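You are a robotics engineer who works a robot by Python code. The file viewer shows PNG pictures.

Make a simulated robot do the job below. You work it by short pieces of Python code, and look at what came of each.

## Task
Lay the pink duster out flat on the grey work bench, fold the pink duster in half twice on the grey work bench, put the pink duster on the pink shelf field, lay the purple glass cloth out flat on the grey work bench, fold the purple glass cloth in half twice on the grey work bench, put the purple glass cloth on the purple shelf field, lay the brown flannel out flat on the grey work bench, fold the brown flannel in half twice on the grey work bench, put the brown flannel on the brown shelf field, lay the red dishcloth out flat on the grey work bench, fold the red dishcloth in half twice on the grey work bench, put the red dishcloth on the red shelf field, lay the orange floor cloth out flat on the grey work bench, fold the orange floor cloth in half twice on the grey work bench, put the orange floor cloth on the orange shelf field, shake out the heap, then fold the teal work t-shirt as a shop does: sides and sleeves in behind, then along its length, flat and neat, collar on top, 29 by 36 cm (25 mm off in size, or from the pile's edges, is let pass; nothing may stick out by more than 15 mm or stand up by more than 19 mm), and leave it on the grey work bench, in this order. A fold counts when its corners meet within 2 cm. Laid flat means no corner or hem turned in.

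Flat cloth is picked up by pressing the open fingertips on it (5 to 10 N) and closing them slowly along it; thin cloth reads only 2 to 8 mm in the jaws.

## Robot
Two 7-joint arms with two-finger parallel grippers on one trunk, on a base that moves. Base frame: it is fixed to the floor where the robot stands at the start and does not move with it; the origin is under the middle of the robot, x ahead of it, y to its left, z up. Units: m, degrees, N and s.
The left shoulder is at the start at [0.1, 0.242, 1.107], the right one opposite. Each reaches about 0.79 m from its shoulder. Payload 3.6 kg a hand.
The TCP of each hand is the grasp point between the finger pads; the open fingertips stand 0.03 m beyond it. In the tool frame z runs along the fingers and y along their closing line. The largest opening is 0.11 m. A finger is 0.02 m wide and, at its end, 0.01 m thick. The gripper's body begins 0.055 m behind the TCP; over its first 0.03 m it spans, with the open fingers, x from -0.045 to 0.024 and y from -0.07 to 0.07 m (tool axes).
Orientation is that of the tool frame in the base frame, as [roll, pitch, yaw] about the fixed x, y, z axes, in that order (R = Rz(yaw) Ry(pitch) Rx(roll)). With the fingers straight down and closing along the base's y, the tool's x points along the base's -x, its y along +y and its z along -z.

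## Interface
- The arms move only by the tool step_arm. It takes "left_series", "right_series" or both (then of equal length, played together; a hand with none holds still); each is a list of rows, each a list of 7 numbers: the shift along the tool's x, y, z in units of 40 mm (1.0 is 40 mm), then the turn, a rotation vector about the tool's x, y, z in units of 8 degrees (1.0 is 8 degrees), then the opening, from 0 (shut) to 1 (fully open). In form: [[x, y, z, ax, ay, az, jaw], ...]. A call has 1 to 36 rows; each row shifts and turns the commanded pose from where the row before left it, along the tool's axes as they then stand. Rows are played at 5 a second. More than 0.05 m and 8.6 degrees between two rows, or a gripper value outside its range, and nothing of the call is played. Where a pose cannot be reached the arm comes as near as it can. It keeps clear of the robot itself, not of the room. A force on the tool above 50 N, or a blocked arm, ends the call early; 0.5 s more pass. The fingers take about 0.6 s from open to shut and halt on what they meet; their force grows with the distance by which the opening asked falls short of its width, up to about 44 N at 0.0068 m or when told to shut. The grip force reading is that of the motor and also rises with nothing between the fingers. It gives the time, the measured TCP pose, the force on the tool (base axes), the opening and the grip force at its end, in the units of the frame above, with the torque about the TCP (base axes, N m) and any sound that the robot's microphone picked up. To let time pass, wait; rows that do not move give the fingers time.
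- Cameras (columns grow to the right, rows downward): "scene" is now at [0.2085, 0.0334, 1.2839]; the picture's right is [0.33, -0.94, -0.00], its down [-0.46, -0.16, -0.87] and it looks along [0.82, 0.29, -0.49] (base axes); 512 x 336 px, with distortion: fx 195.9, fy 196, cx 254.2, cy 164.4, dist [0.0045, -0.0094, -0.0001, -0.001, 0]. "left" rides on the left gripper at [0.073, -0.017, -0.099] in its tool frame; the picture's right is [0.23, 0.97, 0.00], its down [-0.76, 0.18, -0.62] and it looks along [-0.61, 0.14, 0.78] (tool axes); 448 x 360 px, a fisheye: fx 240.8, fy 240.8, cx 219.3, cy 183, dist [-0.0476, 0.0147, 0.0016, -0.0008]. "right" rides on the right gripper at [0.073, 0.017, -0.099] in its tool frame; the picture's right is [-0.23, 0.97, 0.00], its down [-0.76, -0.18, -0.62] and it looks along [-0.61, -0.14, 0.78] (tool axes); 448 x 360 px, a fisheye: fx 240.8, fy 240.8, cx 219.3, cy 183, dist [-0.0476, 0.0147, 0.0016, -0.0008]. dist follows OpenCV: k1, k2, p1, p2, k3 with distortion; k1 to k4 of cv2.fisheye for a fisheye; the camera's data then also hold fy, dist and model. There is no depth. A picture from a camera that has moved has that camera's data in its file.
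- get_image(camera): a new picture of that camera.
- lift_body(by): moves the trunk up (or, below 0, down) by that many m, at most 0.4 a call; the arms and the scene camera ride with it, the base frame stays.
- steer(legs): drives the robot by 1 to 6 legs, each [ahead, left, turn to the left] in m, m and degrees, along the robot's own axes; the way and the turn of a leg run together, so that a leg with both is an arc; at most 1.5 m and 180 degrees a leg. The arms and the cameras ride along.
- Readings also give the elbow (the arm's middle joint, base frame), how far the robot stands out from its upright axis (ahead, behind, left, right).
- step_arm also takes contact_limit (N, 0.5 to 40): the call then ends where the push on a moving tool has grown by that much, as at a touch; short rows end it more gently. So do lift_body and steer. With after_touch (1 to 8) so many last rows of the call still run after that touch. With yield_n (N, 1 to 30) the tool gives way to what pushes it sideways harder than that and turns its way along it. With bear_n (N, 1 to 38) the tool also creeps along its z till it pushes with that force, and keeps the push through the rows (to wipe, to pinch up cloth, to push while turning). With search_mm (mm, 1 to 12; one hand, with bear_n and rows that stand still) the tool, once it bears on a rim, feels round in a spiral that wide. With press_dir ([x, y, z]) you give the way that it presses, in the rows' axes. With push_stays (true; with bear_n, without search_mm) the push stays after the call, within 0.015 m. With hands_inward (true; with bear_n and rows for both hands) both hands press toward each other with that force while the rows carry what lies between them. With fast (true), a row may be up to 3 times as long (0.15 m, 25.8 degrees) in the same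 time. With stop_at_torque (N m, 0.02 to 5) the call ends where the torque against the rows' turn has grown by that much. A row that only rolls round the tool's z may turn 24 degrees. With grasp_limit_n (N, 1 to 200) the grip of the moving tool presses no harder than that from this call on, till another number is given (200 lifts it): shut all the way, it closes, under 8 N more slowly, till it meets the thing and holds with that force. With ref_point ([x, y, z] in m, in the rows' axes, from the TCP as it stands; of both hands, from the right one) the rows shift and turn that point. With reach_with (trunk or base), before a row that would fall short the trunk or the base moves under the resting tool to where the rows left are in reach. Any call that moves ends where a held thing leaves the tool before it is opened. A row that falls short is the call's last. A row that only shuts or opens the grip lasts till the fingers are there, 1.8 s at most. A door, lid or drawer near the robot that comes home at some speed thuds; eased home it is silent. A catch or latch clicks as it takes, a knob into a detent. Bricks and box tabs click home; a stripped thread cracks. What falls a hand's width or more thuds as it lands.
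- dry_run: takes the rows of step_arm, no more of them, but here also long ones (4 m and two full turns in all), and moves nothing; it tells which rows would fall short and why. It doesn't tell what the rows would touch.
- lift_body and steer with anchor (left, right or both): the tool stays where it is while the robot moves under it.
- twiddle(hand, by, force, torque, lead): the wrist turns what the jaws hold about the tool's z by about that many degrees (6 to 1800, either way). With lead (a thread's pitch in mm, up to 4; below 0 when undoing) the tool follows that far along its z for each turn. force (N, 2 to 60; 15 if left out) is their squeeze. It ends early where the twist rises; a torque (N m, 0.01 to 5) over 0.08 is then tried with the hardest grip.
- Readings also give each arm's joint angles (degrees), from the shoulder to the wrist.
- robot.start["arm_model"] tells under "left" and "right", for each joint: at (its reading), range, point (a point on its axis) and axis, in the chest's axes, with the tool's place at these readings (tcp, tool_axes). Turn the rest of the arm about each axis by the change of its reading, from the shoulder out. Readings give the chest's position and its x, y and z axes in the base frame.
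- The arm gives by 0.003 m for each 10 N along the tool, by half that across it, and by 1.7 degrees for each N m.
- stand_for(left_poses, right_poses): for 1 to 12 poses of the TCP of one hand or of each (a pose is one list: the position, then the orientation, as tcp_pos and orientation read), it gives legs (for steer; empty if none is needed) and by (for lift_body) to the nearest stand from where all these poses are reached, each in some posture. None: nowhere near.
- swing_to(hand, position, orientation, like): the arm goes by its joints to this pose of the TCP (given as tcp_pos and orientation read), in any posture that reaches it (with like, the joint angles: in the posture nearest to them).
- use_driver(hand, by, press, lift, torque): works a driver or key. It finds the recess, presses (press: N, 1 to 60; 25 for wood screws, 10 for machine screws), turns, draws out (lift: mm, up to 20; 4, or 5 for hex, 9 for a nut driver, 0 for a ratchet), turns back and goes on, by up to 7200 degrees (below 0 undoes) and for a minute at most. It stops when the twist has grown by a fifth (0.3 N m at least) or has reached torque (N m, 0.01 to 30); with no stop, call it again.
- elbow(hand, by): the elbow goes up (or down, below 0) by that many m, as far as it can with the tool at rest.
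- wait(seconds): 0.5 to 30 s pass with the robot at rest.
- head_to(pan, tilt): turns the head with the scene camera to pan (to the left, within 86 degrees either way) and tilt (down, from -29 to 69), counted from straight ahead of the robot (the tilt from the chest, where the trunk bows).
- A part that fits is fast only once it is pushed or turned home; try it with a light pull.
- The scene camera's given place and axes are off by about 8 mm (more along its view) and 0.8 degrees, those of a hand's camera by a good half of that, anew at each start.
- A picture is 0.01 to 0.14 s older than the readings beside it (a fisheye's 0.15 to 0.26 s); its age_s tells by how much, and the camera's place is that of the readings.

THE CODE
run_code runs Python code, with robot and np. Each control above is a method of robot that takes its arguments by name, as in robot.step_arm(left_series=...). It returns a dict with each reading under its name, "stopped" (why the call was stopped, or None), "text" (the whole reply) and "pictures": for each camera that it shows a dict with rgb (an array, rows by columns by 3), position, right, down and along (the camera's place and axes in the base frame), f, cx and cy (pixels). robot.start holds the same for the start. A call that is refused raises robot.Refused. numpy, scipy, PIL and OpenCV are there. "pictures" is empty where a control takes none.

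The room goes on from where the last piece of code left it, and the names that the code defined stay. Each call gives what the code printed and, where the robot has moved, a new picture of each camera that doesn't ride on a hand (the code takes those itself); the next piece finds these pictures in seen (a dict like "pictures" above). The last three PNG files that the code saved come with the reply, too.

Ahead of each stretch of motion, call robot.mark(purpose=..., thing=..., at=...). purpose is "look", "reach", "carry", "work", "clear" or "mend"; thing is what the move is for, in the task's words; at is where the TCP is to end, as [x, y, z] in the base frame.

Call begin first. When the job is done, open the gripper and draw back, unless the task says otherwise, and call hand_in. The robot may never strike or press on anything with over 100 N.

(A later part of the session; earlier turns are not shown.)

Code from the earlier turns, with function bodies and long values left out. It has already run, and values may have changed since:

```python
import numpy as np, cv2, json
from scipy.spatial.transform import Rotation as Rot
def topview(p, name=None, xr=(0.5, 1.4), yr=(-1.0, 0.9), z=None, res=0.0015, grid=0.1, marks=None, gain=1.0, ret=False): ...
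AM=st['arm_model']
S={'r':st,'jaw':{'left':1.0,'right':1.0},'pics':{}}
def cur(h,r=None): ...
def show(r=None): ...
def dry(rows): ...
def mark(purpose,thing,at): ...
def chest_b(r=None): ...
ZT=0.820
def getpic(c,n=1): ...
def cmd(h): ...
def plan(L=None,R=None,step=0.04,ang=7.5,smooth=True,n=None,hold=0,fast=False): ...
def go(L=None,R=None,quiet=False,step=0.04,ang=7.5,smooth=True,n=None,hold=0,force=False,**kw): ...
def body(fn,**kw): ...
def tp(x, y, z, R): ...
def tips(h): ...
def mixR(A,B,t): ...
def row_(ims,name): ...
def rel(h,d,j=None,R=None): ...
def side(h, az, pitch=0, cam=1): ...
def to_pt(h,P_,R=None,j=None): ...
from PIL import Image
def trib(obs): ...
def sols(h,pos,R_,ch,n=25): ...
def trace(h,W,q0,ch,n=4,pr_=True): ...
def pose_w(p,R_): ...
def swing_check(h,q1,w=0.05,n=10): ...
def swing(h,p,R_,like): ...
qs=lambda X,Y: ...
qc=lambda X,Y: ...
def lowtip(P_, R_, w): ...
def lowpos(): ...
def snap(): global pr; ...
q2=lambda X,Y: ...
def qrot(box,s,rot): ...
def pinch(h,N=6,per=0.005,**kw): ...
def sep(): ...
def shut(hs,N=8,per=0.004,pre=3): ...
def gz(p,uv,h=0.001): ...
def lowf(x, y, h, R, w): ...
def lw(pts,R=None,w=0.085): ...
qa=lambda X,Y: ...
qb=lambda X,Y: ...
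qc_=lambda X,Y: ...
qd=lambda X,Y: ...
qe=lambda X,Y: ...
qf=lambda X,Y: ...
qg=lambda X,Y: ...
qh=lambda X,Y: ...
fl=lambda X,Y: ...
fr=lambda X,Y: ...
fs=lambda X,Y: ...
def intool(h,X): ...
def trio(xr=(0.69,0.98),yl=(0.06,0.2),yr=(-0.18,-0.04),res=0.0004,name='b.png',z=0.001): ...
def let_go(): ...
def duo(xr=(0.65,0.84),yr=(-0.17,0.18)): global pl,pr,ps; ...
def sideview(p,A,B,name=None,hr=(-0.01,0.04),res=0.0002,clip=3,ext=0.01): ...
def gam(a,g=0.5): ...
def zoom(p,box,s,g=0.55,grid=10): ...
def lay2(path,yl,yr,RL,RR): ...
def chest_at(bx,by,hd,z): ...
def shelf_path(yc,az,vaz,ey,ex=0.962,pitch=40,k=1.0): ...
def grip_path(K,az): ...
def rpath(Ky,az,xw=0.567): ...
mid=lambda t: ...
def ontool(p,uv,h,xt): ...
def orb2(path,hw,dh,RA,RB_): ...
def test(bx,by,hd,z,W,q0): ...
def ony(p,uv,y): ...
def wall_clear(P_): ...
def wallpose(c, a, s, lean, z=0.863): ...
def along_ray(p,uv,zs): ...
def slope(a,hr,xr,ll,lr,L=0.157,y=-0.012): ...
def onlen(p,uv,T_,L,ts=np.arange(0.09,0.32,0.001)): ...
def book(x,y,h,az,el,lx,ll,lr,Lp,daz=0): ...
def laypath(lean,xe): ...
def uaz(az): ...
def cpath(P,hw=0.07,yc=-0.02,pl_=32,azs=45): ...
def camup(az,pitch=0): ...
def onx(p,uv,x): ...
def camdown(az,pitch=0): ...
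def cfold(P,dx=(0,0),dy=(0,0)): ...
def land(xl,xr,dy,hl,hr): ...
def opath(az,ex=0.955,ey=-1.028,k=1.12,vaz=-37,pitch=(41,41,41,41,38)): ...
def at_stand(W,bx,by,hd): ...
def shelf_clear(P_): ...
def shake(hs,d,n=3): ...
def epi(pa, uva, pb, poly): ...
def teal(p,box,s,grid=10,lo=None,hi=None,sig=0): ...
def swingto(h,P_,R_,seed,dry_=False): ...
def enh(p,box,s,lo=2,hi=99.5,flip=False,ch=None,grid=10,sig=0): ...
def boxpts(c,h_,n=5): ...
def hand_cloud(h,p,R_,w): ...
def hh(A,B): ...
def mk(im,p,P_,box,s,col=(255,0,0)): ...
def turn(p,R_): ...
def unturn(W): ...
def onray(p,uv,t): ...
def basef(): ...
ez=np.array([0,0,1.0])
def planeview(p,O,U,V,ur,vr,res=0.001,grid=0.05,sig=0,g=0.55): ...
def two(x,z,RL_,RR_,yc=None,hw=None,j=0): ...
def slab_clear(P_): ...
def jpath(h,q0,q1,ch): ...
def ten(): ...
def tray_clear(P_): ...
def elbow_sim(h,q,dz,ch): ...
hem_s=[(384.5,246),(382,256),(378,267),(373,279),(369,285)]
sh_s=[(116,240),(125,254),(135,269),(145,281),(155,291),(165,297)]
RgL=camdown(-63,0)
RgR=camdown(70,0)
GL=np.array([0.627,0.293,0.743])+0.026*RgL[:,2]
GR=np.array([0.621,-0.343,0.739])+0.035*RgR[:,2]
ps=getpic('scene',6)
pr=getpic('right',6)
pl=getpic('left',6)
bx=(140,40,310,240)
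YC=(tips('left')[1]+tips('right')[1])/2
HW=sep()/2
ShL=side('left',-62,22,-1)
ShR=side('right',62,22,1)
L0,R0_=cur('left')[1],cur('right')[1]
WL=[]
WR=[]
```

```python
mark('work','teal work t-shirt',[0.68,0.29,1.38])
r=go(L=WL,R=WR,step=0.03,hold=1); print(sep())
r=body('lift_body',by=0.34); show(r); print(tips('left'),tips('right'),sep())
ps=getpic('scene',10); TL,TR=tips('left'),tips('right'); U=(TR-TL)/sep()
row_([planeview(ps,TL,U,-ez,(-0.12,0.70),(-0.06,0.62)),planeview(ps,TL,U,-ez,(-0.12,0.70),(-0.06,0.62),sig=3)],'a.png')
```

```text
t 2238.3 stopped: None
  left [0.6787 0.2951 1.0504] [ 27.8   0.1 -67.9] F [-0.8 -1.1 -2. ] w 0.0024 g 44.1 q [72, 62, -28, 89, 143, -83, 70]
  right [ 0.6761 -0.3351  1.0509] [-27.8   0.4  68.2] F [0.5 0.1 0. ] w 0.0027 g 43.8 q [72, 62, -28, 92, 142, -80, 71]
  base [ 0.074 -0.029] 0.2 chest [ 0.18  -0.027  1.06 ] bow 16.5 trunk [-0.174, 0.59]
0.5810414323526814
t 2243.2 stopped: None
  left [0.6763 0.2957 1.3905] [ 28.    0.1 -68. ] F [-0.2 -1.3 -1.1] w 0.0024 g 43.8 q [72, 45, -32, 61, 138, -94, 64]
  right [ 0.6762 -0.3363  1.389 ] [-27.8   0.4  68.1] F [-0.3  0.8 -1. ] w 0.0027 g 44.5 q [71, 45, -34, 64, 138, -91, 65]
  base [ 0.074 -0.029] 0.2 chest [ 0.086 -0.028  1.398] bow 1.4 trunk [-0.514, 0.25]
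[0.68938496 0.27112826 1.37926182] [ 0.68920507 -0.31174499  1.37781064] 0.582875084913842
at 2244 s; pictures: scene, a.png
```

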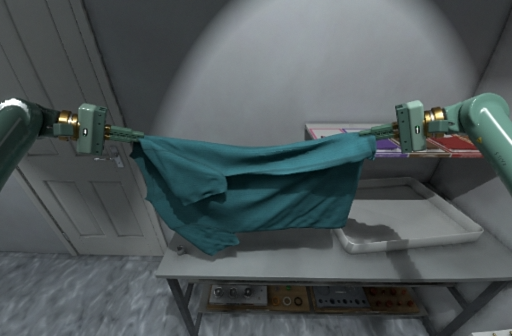

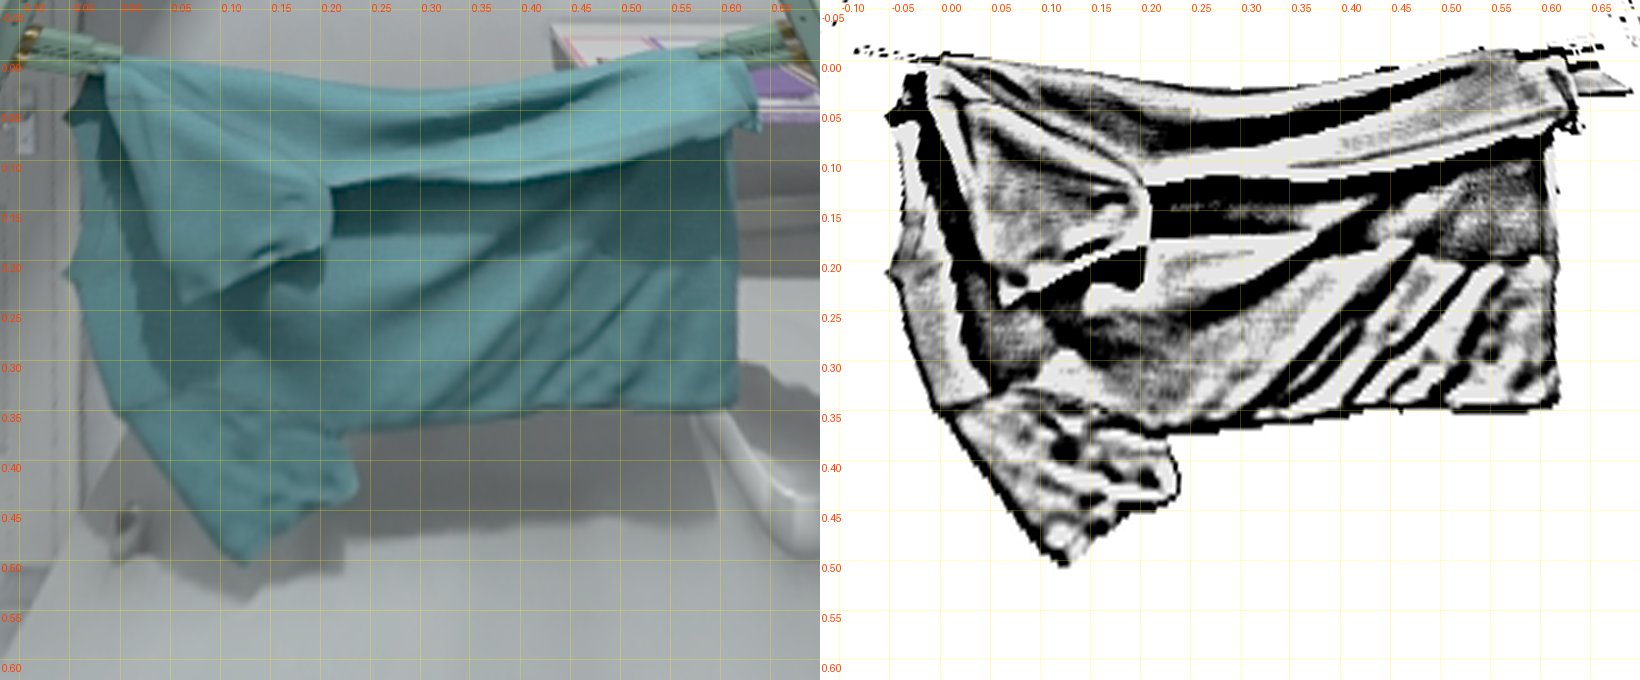

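```python
HW=0.2985; YC=-0.03
a,b=two(0.53,1.36,ShL,ShR)
mark('carry','teal work t-shirt',[0.915,0.38,0.85])
r=go(L=[a],R=[b],step=0.03,hold=3); print(sep())
r=body('steer',legs=[[0,0.092,0]])
r=body('lift_body',by=-0.25); show(r); print(tips('left'),tips('right'),sep())
r=body('head_to',pan=0,tilt=42)
ps=getpic('scene',10); TL,TR=tips('left'),tips('right'); U=(TR-TL)/sep()
row_([planeview(ps,TL,U,-ez,(-0.12,0.70),(-0.06,0.62)),planeview(ps,TL,U,-ez,(-0.12,0.70),(-0.06,0.62),sig=3)],'a.png')
```

```text
t 2246.5 stopped: None
  left [0.5172 0.2944 1.3719] [ 28.    0.2 -68. ] F [-0.6 -0.  -0.3] w 0.0024 g 43.8 q [33, 76, -15, 106, 148, -69, 62]
  right [ 0.516  -0.3517  1.3754] [-28.   -0.4  68. ] F [-0.7  1.2 -0.4] w 0.0027 g 43.9 q [34, 79, -16, 106, 151, -68, 60]
  base [ 0.074 -0.029] 0.2 chest [ 0.085 -0.028  1.398] bow 1.4 trunk [-0.514, 0.25]
0.5969446071356032
t 2250.7 stopped: None
  left [0.5167 0.3858 1.2406] [ 28.    0.2 -68. ] F [-0.1 -1.6 -0.7] w 0.0024 g 43.6 q [24, 84, -6, 111, 154, -63, 56]
  right [ 0.5157 -0.2591  1.2452] [-27.9  -0.2  68.1] F [ 0.6  0.1 -0.5] w 0.0027 g 43.6 q [24, 89, -9, 110, 160, -60, 50]
  base [0.078 0.062] 0.4 chest [0.105 0.065 1.268] bow 4.8 trunk [-0.382, 0.381]
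[0.52977081 0.36129751 1.22936187] [ 0.52871249 -0.23452826  1.23401043] 0.5958448512132692
at 2252 s; pictures: scene, a.png
```

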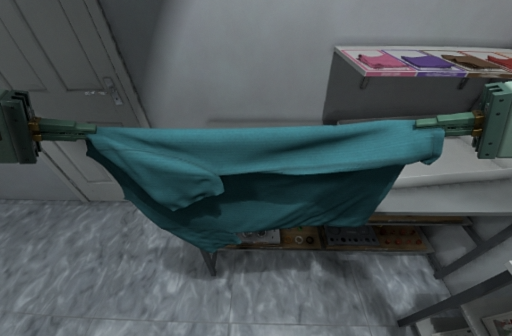

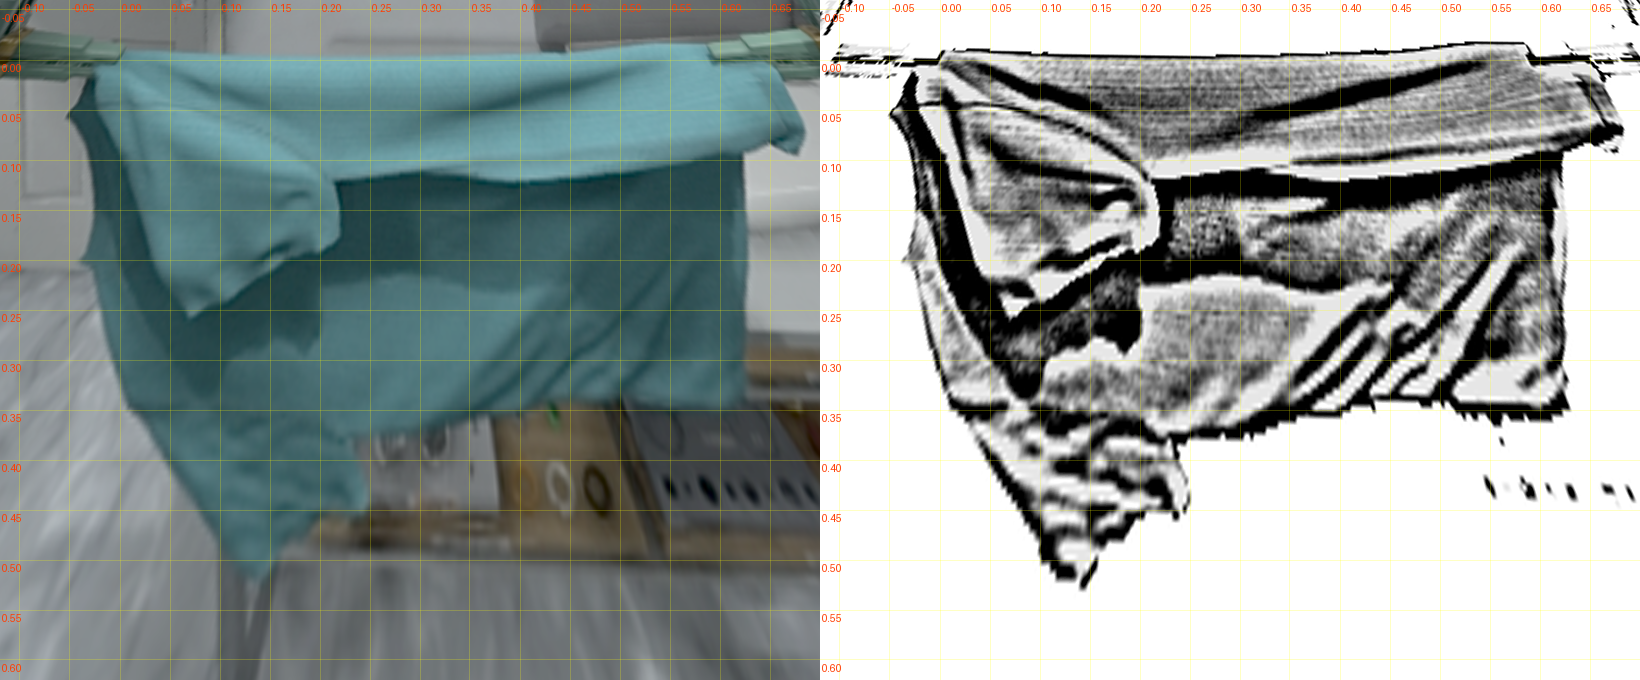

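```python
YC=0.063; HW=0.302
ScL=side('left',-58,28,-1); ScR=side('right',58,28,1)
a,b=two(0.565,1.0,ScL,ScR)
r=go(L=[a],R=[b],step=0.035,hold=3); print(sep())
pr=getpic('right',6); pl=getpic('left',6); ps=getpic('scene',6)
row_([zoom(pl,(0,0,448,360),1.8,0.5,grid=50),zoom(pr,(0,0,448,360),1.8,0.5,grid=50)],'c.png')
zoom(ps,(60,130,460,336),3,0.55,grid=50).save('a.png')
```

```text
t 2254.1 stopped: None
  left [0.5524 0.3886 1.013 ] [ 32.   -0.1 -62.3] F [-0.3 -1.  -1.7] w 0.0024 g 43.9 q [14, 62, -16, 98, 131, -58, 41]
  right [ 0.5485 -0.2615  1.0138] [-31.9  -0.2  62.1] F [ 0.4  1.7 -1.3] w 0.0027 g 43.3 q [16, 68, -24, 99, 138, -51, 34]
  base [0.078 0.062] 0.4 chest [0.106 0.066 1.27 ] bow 4.8 trunk [-0.382, 0.381]
0.605054976953288
at 2255 s; pictures: scene, c.png, a.png
```

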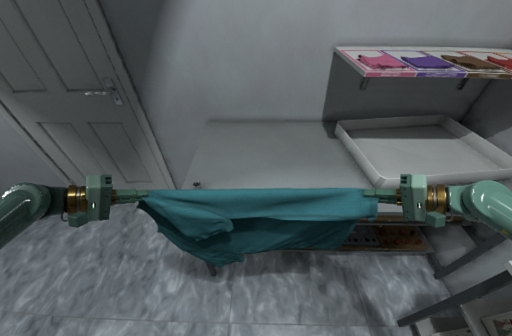

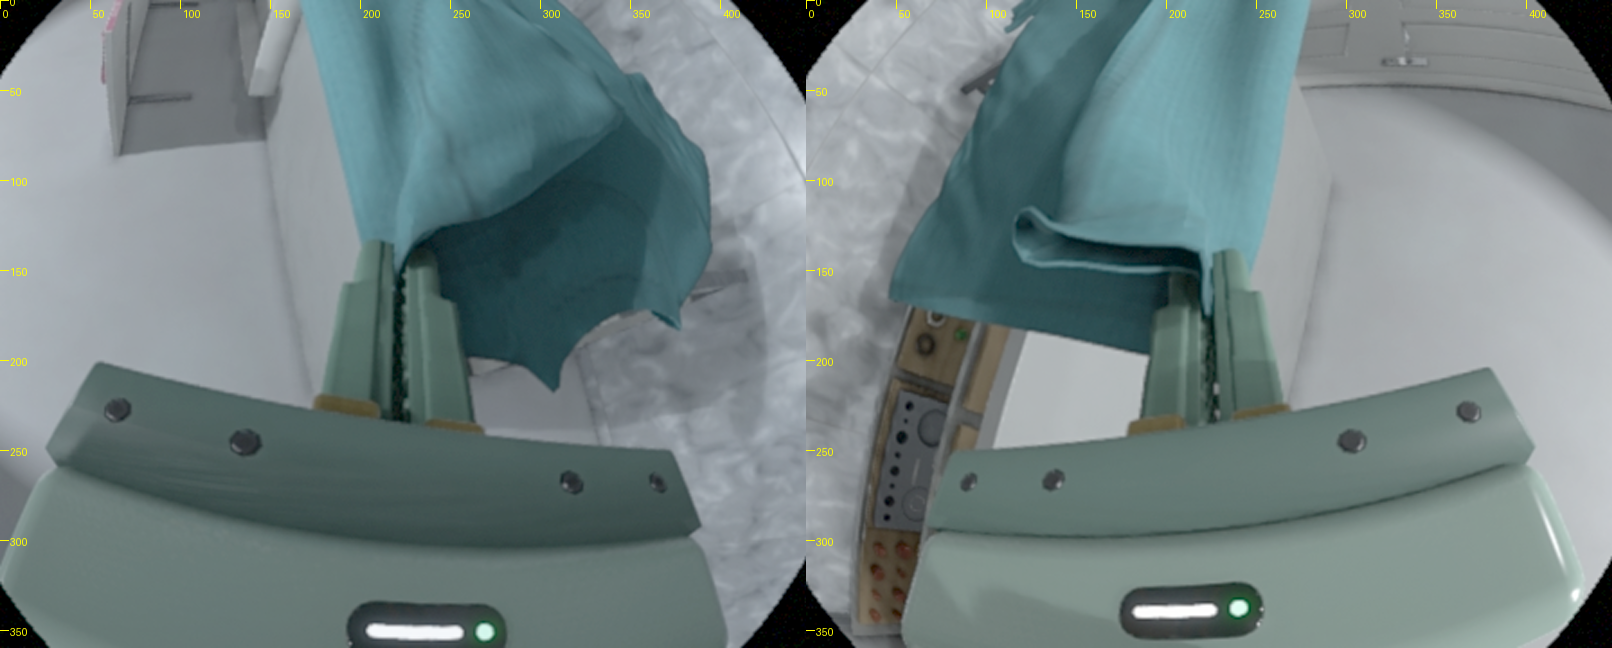

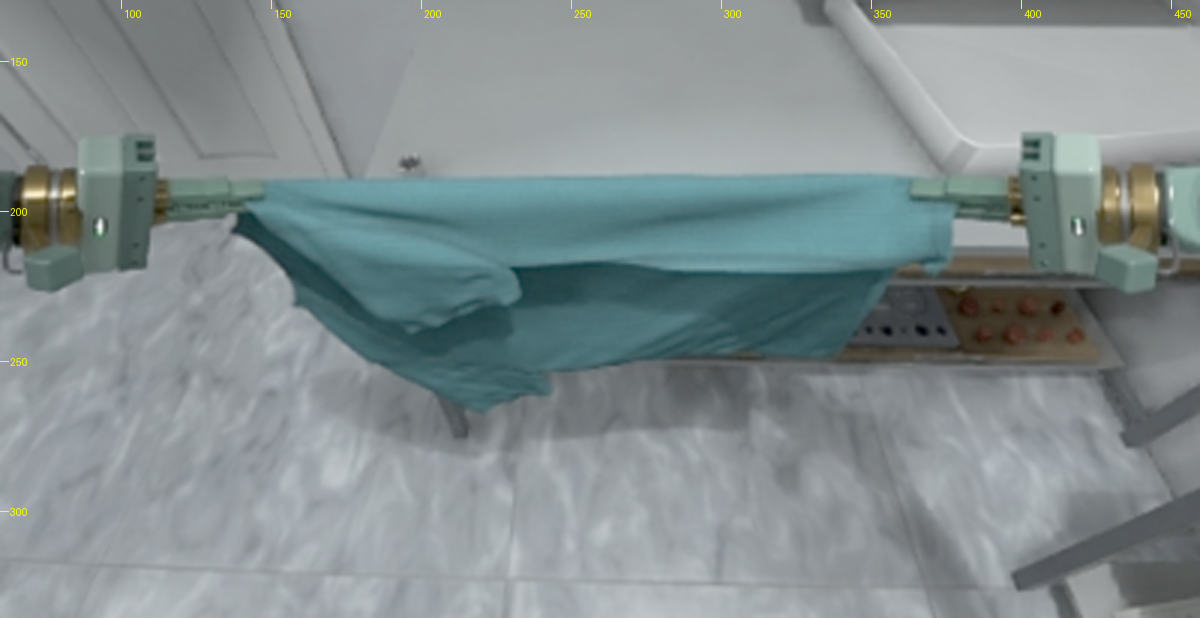

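```python
HW=0.305
a,b=two(0.565,0.985,ScL,ScR)
r=go(L=[a],R=[b],n=2,quiet=True)
mark('work','teal work t-shirt',[0.915,0.38,0.85])
r=body('steer',legs=[[0.275,0,0]]); show(r); print(tips('left'),tips('right'))
ps=getpic('scene',6)
zoom(ps,(60,100,460,336),3,0.55,grid=50).save('a.png')
SeL=side('left',-62,30,-1); SeR=side('right',60,38,1)
WL=[];WR=[]
for x,z,t in((0.885,0.94,0.4),(0.92,0.87,0.8),(0.928,0.838,1)):
    a,b=two(x,z,mixR(ScL,SeL,t),mixR(ScR,SeR,t)); WL.append(a); WR.append(b)
for h,W in(('left',WL),('right',WR)):
    print(h,[slab_clear(hand_cloud(h,p,R_,0.012))[0] for p,R_,j in W],tray_clear(hand_cloud(h,W[-1][0],W[-1][1],0.012))); trace(h,[cur(h)]+W,S['r'][h+'_joint angles'],chest_b())
print(dry(plan(WL,WR)))
```

```text
t 2259.5 stopped: None
  left [0.8238 0.3893 0.9999] [ 31.9  -0.1 -62.4] F [-0.5 -2.7 -0.6] w 0.0024 g 43.7 q [13, 60, -16, 97, 131, -58, 38]
  right [ 0.8235 -0.2649  0.9989] [-32.   -0.2  62.1] F [-1.1  1.6 -0.3] w 0.0027 g 43.7 q [16, 66, -24, 96, 138, -53, 32]
  base [0.35  0.064] 0.0 chest [0.379 0.066 1.27 ] bow 4.8 trunk [-0.384, 0.379]
[0.83780416 0.36675278 0.98600114] [ 0.83750078 -0.24237722  0.98486219]
left [0.106, 0.0362, 0.0053] 0.7534
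   [ 13  60 -16  96 131 -58  39] e 0.000 elbow [0.45 0.57 1.11]
   [ 26  50 -23  78 129 -67  34] e 0.000 elbow [0.5  0.54 1.08]
   [ 37  37 -25  51 129 -76  20] e 0.000 elbow [0.56 0.48 1.06]
   [ 43  31 -25  34 130 -80  11] e 0.000 elbow [0.59 0.46 1.07]
right [0.1057, 0.0371, 0.0054] 0.0139
   [ 17  66 -25  96 137 -53  32] e 0.000 elbow [ 0.45 -0.46  1.14]
   [ 31  55 -33  80 131 -61  34] e 0.000 elbow [ 0.5  -0.42  1.11]
   [ 39  43 -36  58 127 -68  26] e 0.000 elbow [ 0.55 -0.37  1.08]
   [ 42  37 -37  46 126 -70  21] e 0.000 elbow [ 0.57 -0.35  1.08]
every row is in reach
at 2261 s; pictures: scene, a.png
```

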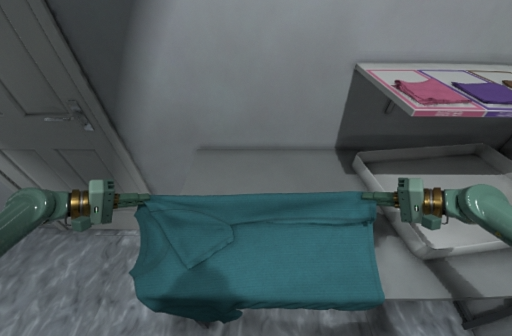

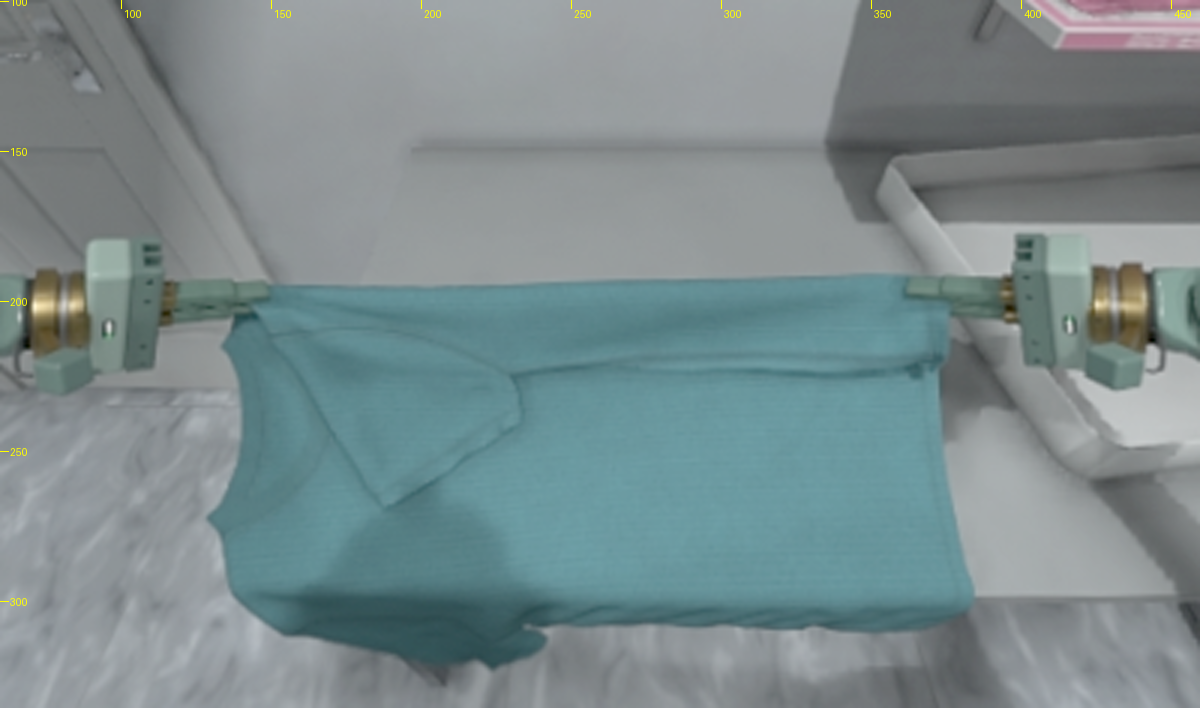

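```python
r=go(L=WL,R=WR,step=0.02,hold=1); print(tips('left'),tips('right'))
r=body('head_to',pan=0,tilt=52)
ps=getpic('scene',10); pl=getpic('left',4); pr=getpic('right',4)
topview(ps,'b.png',xr=(0.5,1.05),yr=(-0.42,0.5),res=0.0007,grid=0.05,gain=1.4,z=ZT+0.004)
row_([zoom(pl,(0,0,448,300),1.8,0.5,grid=50),zoom(pr,(0,0,448,300),1.8,0.5,grid=50)],'c.png')
```

```text
t 2263.6 stopped: None
  left [0.9159 0.3884 0.8523] [ 28.1  -0.3 -60.2] F [-0.1 -1.2  0.3] w 0.0024 g 44.2 q [42, 30, -25, 34, 129, -80, 12]
  right [ 0.9156 -0.264   0.8564] [-29.7  -0.1  52.4] F [-0.8  1.5 -0.3] w 0.0027 g 44.4 q [42, 37, -36, 46, 126, -70, 21]
  base [0.35  0.064] 0.0 chest [0.379 0.066 1.27 ] bow 4.8 trunk [-0.384, 0.379]
[0.92812459 0.36537917 0.83739099] [ 0.92739077 -0.24333763  0.83809567]
at 2265 s; pictures: scene, b.png, c.png
```

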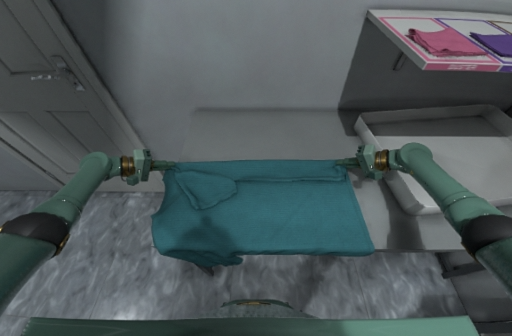

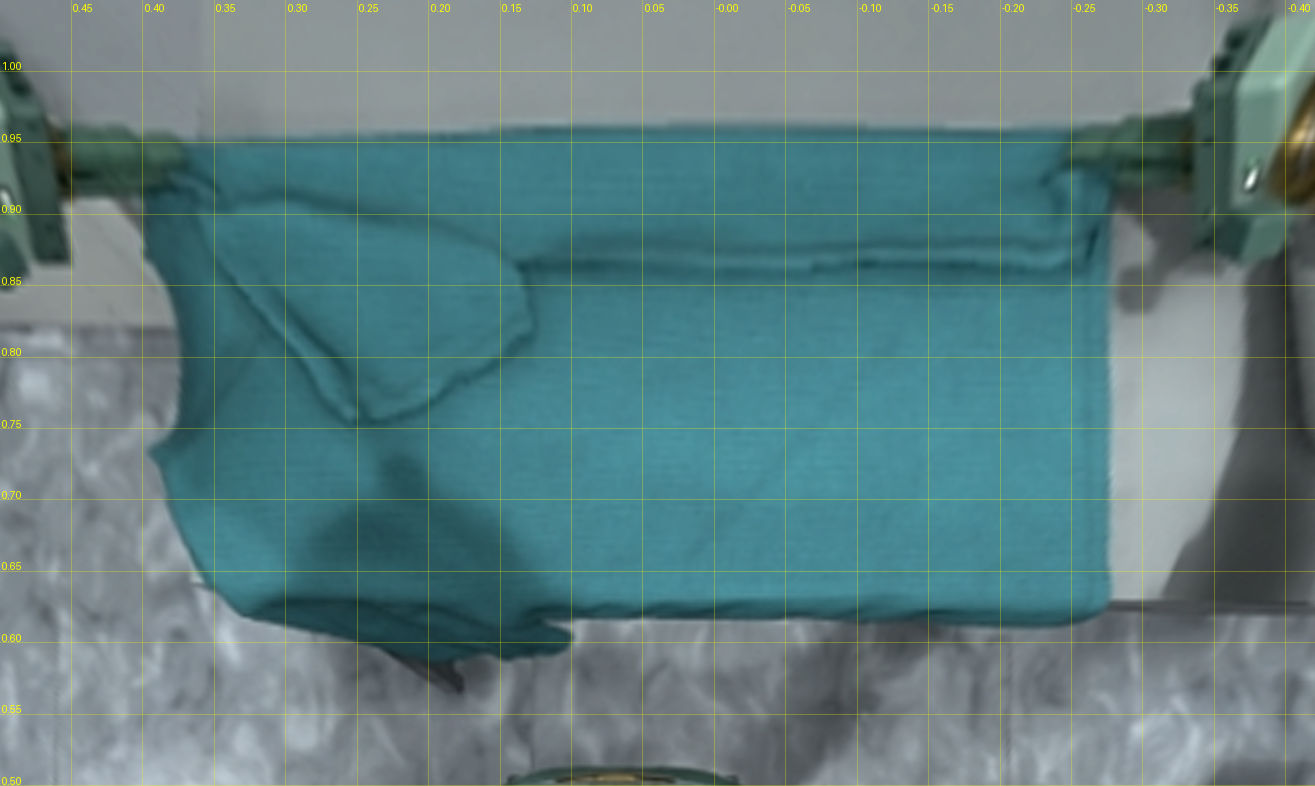

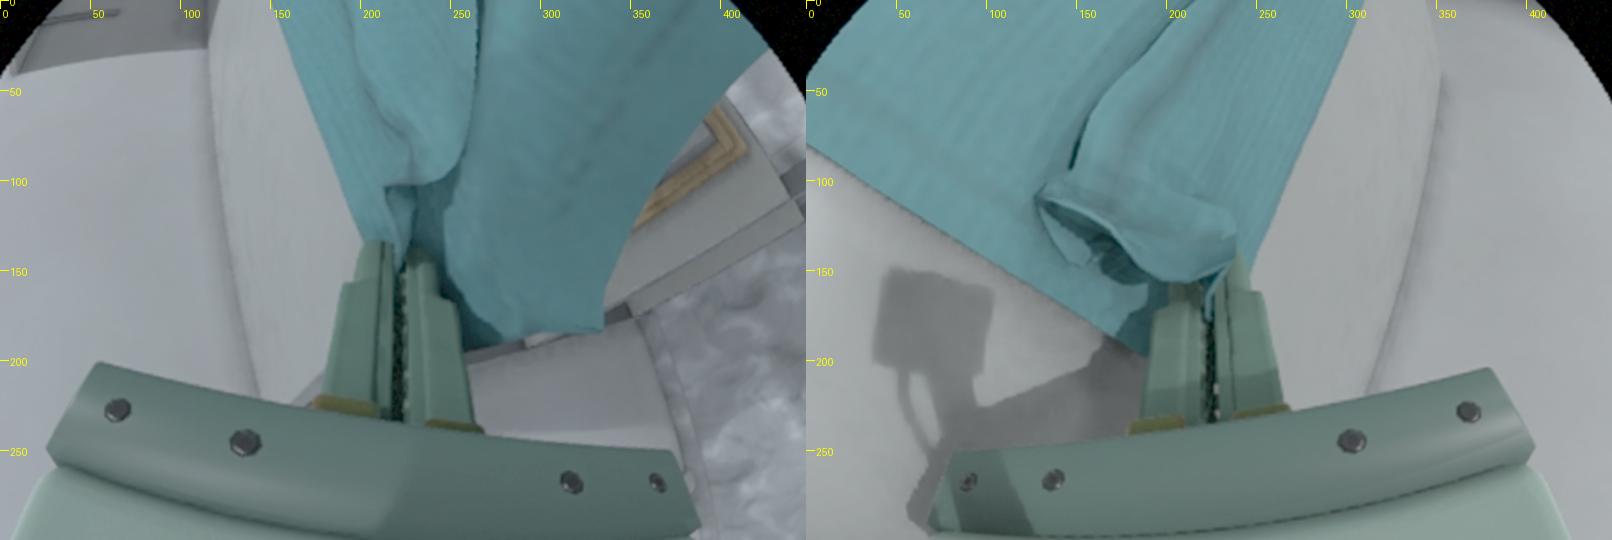

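```python
pL,RL_=cmd('left'); pR,RR_=cmd('right')
RR2=side('right',60,46,1); tR=pR+0.03*RR_[:,2]
WL=[(pL+[0,0,0.002],RL_,0.09),(pL+[-0.006,0.045,0.004],RL_,0.10),(pL+[-0.03,0.07,0.05],RL_,0.2)]
WR=[(pR+[0,0,0.002],RR_,0.09),(tp(*(tR+[-0.006,-0.044,0.008]),RR2),RR2,0.10),(tp(*(tR+[-0.03,-0.055,0.07]),RR2),RR2,0.2)]
for p,R_,j in WR:
    P_=hand_cloud('right',p,R_,j*0.11); print(tray_clear(P_),slab_clear(P_)[0])
print(dry(plan(WL,WR)))
```

```text
0.0152 0.0082
0.0 0.0152
0.0355 0.0734
every row is in reach
at 2265 s; pictures: scene
```

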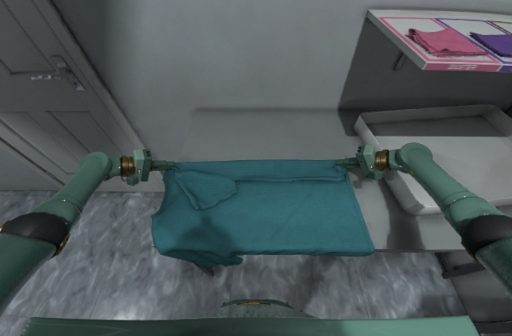

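```python
def pathmin(h,W,fn,n=6):
    prev=(*cmd(h),S['jaw'][h]); out=[]
    for w in W:
        m=min(fn(hand_cloud(h,prev[0]*(1-s)+w[0]*s,mixR(prev[1],w[1],s),0.11*(prev[2]*(1-s)+w[2]*s))) for s in np.linspace(0,1,n)); out.append(m); prev=w
    return out
for az,pit in((60,56),(50,52),(45,48),(50,58)):
    RR2=side('right',az,pit,1)
    WR=[(pR+[0,0,0.002],RR_,0.09),(tp(*(tR+[-0.006,-0.043,0.008]),RR2),RR2,0.10),(tp(*(tR+[-0.03,-0.055,0.07]),RR2),RR2,0.2)]
    print(az,pit,pathmin('right',WR,tray_clear),pathmin('right',WR,lambda P:slab_clear(P)[0]))
```

```text
60 56 [0.0139, 0.008, 0.0083] [0.0082, 0.0082, 0.0173]
50 52 [0.0139, 0.008, 0.0108] [0.0082, 0.0082, 0.0165]
45 48 [0.0139, 0.0084, 0.0108] [0.0082, 0.0082, 0.0156]
50 58 [0.0139, 0.0122, 0.0194] [0.0082, 0.0082, 0.0178]
at 2265 s; pictures: none, as the robot has not moved
```

```python
RR2=side('right',56,57,1)
WR=[(pR+[0,0,0.002],RR_,0.09),(tp(*(tR+[-0.006,-0.043,0.007]),RR2),RR2,0.10),(tp(*(tR+[-0.03,-0.055,0.07]),RR2),RR2,0.2)]
mark('clear','teal work t-shirt',WL[-1][0])
r=go(L=WL[:1],R=WR[:1],n=3,smooth=False,quiet=True)
r=go(L=WL[1:],R=WR[1:],step=0.015,ang=5)
ps=getpic('scene',10); pl=getpic('left',4); pr=getpic('right',4)
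topview(ps,'b.png',xr=(0.5,1.05),yr=(-0.42,0.5),res=0.0007,grid=0.05,gain=1.4,z=ZT+0.004)
row_([zoom(pl,(0,0,448,300),1.8,0.5,grid=50),zoom(pr,(0,0,448,300),1.8,0.5,grid=50)],'c.png')
```

```text
t 2268.6 stopped: None
  left [0.887  0.4607 0.9034] [ 28.1  -0.3 -60. ] F [0.3 0.2 0.3] w 0.0222 g 0.0 q [37, 42, -22, 46, 135, -87, 20]
  right [ 0.8892 -0.3117  0.933 ] [-34.2  -0.2  32.8] F [-0.9 -0.3 -0.7] w 0.0215 g 0.2 q [47, 55, -47, 73, 112, -73, 56]
  base [0.35  0.064] 0.0 chest [0.379 0.066 1.271] bow 4.8 trunk [-0.384, 0.379]
at 2269 s; pictures: scene, b.png, c.png
```

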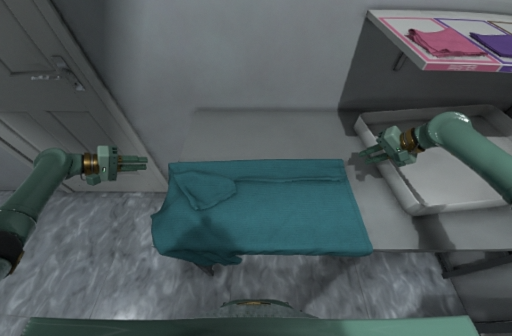

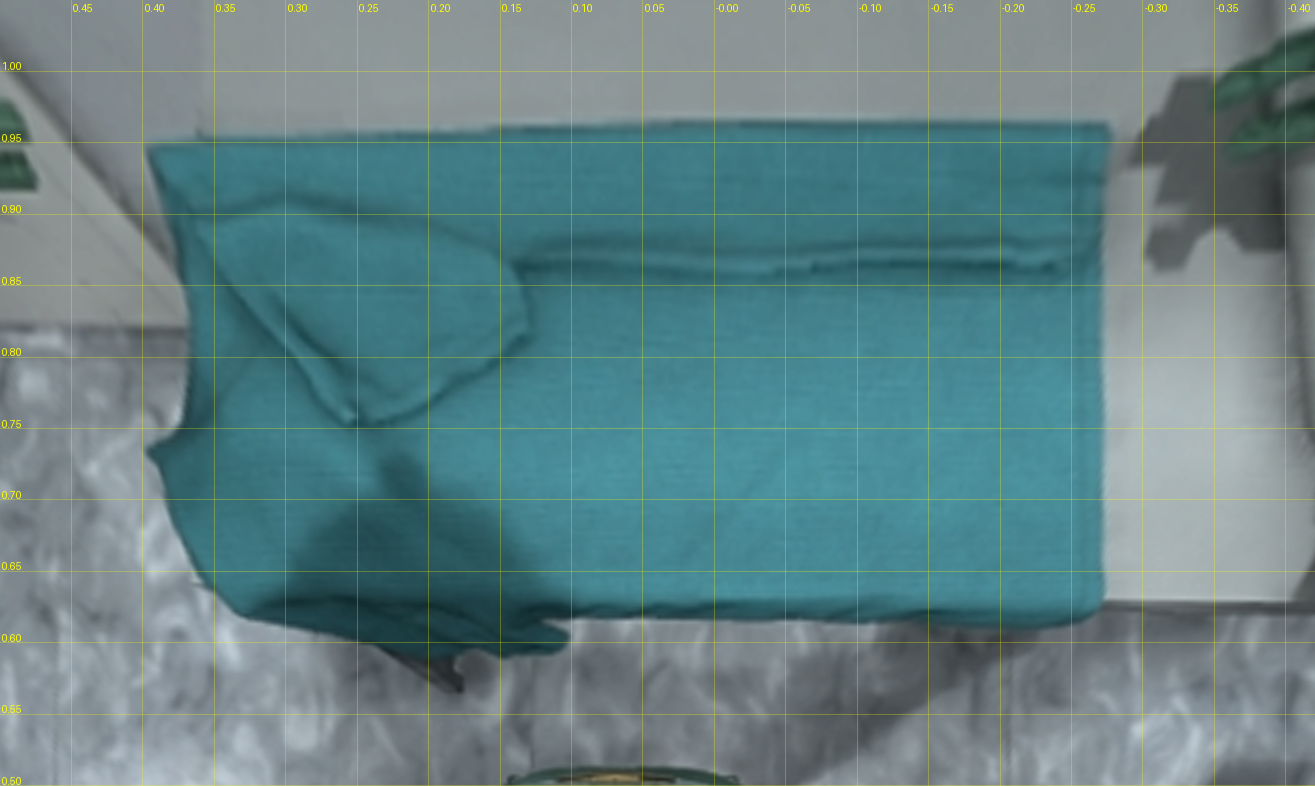

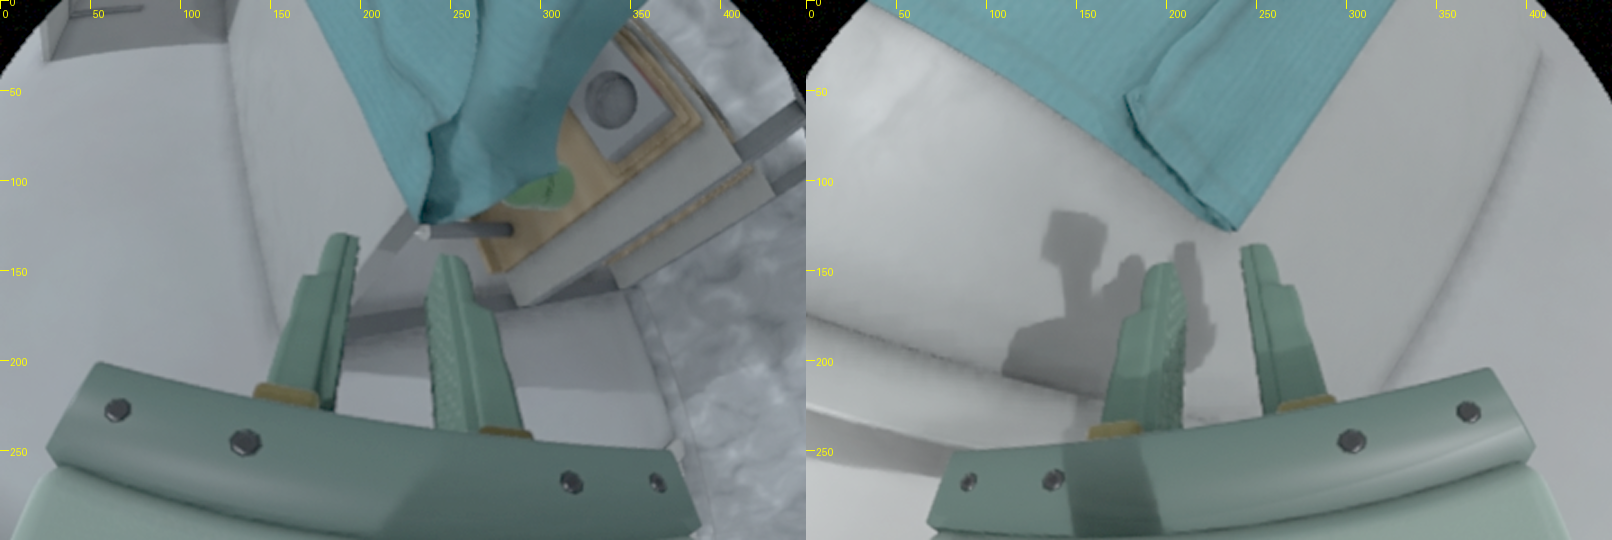

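```python
import time, inspect, linecache
p=getpic('scene',4)
show()
Image.fromarray(p['rgb']).resize((1024,672),Image.BICUBIC).save('a.png')
topview(p,'b.png',xr=(0.5,1.1),yr=(-0.45,0.55),z=ZT+0.004,res=0.001,grid=0.05,gain=1.5)
```

```text
t 2268.6 stopped: None
  left [0.887  0.4607 0.9034] [ 28.1  -0.3 -60. ] F [0.3 0.2 0.3] w 0.0222 g 0.0 q [37, 42, -22, 46, 135, -87, 20]
  right [ 0.8892 -0.3117  0.933 ] [-34.2  -0.2  32.8] F [-0.9 -0.3 -0.7] w 0.0215 g 0.2 q [47, 55, -47, 73, 112, -73, 56]
  base [0.35  0.064] 0.0 chest [0.379 0.066 1.271] bow 4.8 trunk [-0.384, 0.379]
at 2269 s; pictures: a.png, b.png
```

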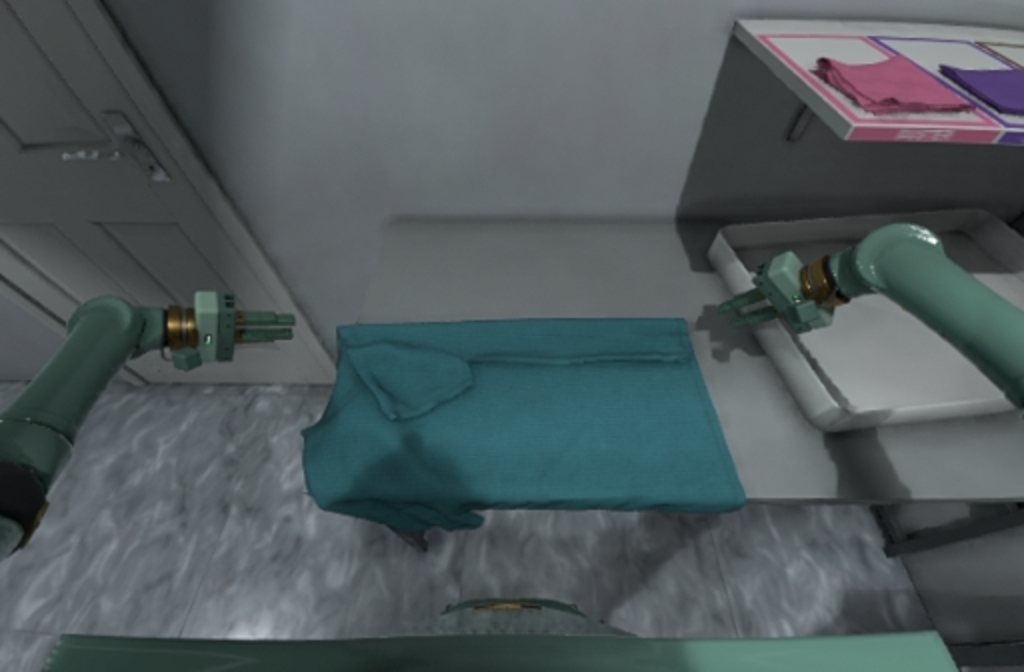

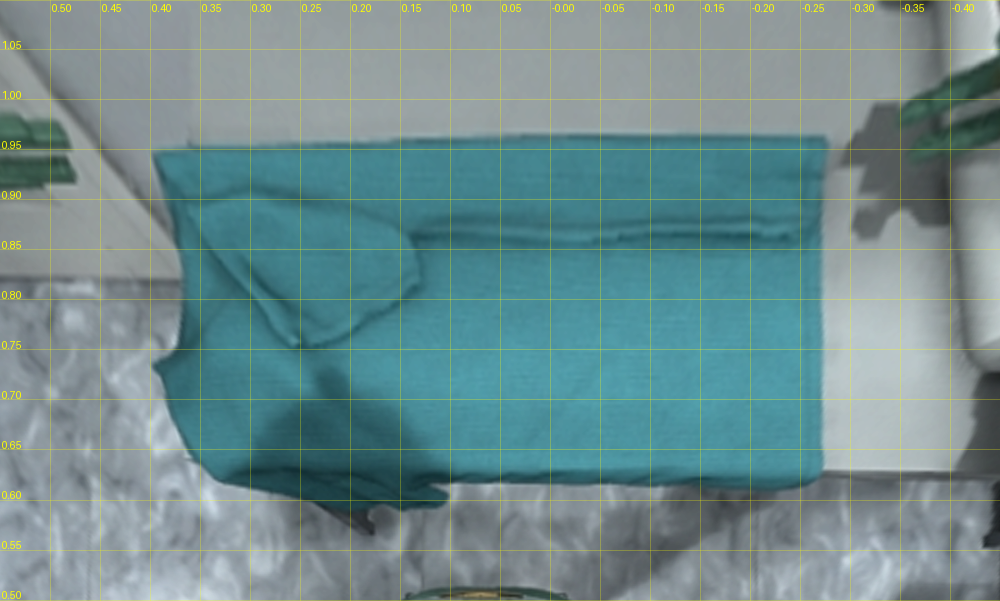

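```python
ks=sorted([k for k in linecache.cache if k.startswith('code')],key=lambda k:int(k[4:]) if k[4:].isdigit() else -1)
print(AM['left']['range'],AM['right']['range'])
def rollR(h,az,pit,phi):
    # phi: flap direction 0 = down, 90 = toward the robot, 180 = up, 270 = toward the wall; camera on the flap's far side
    s=1 if h=='left' else -1
    return camdown(az,pit)@Rot.from_euler('z',s*phi*SG,degrees=True).as_matrix()
for SG in(1,-1):
    print(SG,rollR('left',-62,0,90)[:,0].round(2),rollR('right',62,0,90)[:,0].round(2))
c0,Rc0=chest_b()
def vch(bx,by,cz,bow=None):
    bow=4.8+(1.27-cz)*0 if bow is None else bow
    return np.array([bx+0.029,by,cz]),Rot.from_euler('y',bow,degrees=True).as_matrix()
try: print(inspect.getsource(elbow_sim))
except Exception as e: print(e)
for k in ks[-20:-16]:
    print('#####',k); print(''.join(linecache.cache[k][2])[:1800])
```

```text
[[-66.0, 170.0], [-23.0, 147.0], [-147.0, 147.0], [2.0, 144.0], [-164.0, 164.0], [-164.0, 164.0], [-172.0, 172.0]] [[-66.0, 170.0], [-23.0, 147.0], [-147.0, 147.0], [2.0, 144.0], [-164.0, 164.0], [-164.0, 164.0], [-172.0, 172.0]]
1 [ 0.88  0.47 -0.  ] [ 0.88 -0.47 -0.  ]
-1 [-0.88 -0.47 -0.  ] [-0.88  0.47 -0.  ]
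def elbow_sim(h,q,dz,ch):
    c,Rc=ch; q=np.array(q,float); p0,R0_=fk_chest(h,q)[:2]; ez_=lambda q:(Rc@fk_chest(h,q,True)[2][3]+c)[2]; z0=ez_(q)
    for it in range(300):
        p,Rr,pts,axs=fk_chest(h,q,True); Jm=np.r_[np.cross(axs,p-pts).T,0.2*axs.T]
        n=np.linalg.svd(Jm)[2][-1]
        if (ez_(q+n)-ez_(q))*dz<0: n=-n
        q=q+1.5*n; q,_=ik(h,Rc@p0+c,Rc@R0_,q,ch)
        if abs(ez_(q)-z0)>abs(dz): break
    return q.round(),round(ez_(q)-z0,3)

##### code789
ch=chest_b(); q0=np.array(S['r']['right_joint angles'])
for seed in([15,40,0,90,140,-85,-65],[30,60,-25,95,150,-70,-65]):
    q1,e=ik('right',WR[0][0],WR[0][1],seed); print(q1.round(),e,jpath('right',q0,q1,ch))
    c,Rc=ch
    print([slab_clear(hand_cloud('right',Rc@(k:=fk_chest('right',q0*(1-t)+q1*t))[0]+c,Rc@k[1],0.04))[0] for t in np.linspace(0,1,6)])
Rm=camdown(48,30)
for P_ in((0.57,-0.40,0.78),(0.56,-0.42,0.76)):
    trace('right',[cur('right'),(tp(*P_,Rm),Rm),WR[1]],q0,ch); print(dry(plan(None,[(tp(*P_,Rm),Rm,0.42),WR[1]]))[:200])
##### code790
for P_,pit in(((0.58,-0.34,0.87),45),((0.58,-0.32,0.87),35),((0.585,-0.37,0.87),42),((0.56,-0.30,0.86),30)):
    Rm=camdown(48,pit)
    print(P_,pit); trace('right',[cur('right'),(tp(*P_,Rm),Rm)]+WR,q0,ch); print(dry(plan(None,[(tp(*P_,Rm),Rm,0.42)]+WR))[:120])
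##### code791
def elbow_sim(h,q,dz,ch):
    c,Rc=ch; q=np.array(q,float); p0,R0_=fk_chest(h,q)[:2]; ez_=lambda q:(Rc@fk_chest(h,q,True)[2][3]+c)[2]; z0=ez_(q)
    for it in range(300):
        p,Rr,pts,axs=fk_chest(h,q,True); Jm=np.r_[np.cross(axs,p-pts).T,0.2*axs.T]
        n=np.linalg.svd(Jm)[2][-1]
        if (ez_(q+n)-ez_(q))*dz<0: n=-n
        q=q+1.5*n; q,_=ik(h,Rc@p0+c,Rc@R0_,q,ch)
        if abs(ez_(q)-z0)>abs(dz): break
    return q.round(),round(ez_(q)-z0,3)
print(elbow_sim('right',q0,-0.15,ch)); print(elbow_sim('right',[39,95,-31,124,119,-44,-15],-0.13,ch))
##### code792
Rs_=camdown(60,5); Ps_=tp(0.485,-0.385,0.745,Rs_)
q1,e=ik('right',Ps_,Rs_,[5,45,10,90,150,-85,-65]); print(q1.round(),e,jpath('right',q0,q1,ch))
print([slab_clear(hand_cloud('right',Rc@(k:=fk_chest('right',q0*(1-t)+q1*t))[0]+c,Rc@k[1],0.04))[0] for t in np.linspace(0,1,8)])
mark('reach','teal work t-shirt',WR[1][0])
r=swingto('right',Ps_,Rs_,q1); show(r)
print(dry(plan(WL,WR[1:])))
at 2269 s; pictures: none, as the robot has not moved
```

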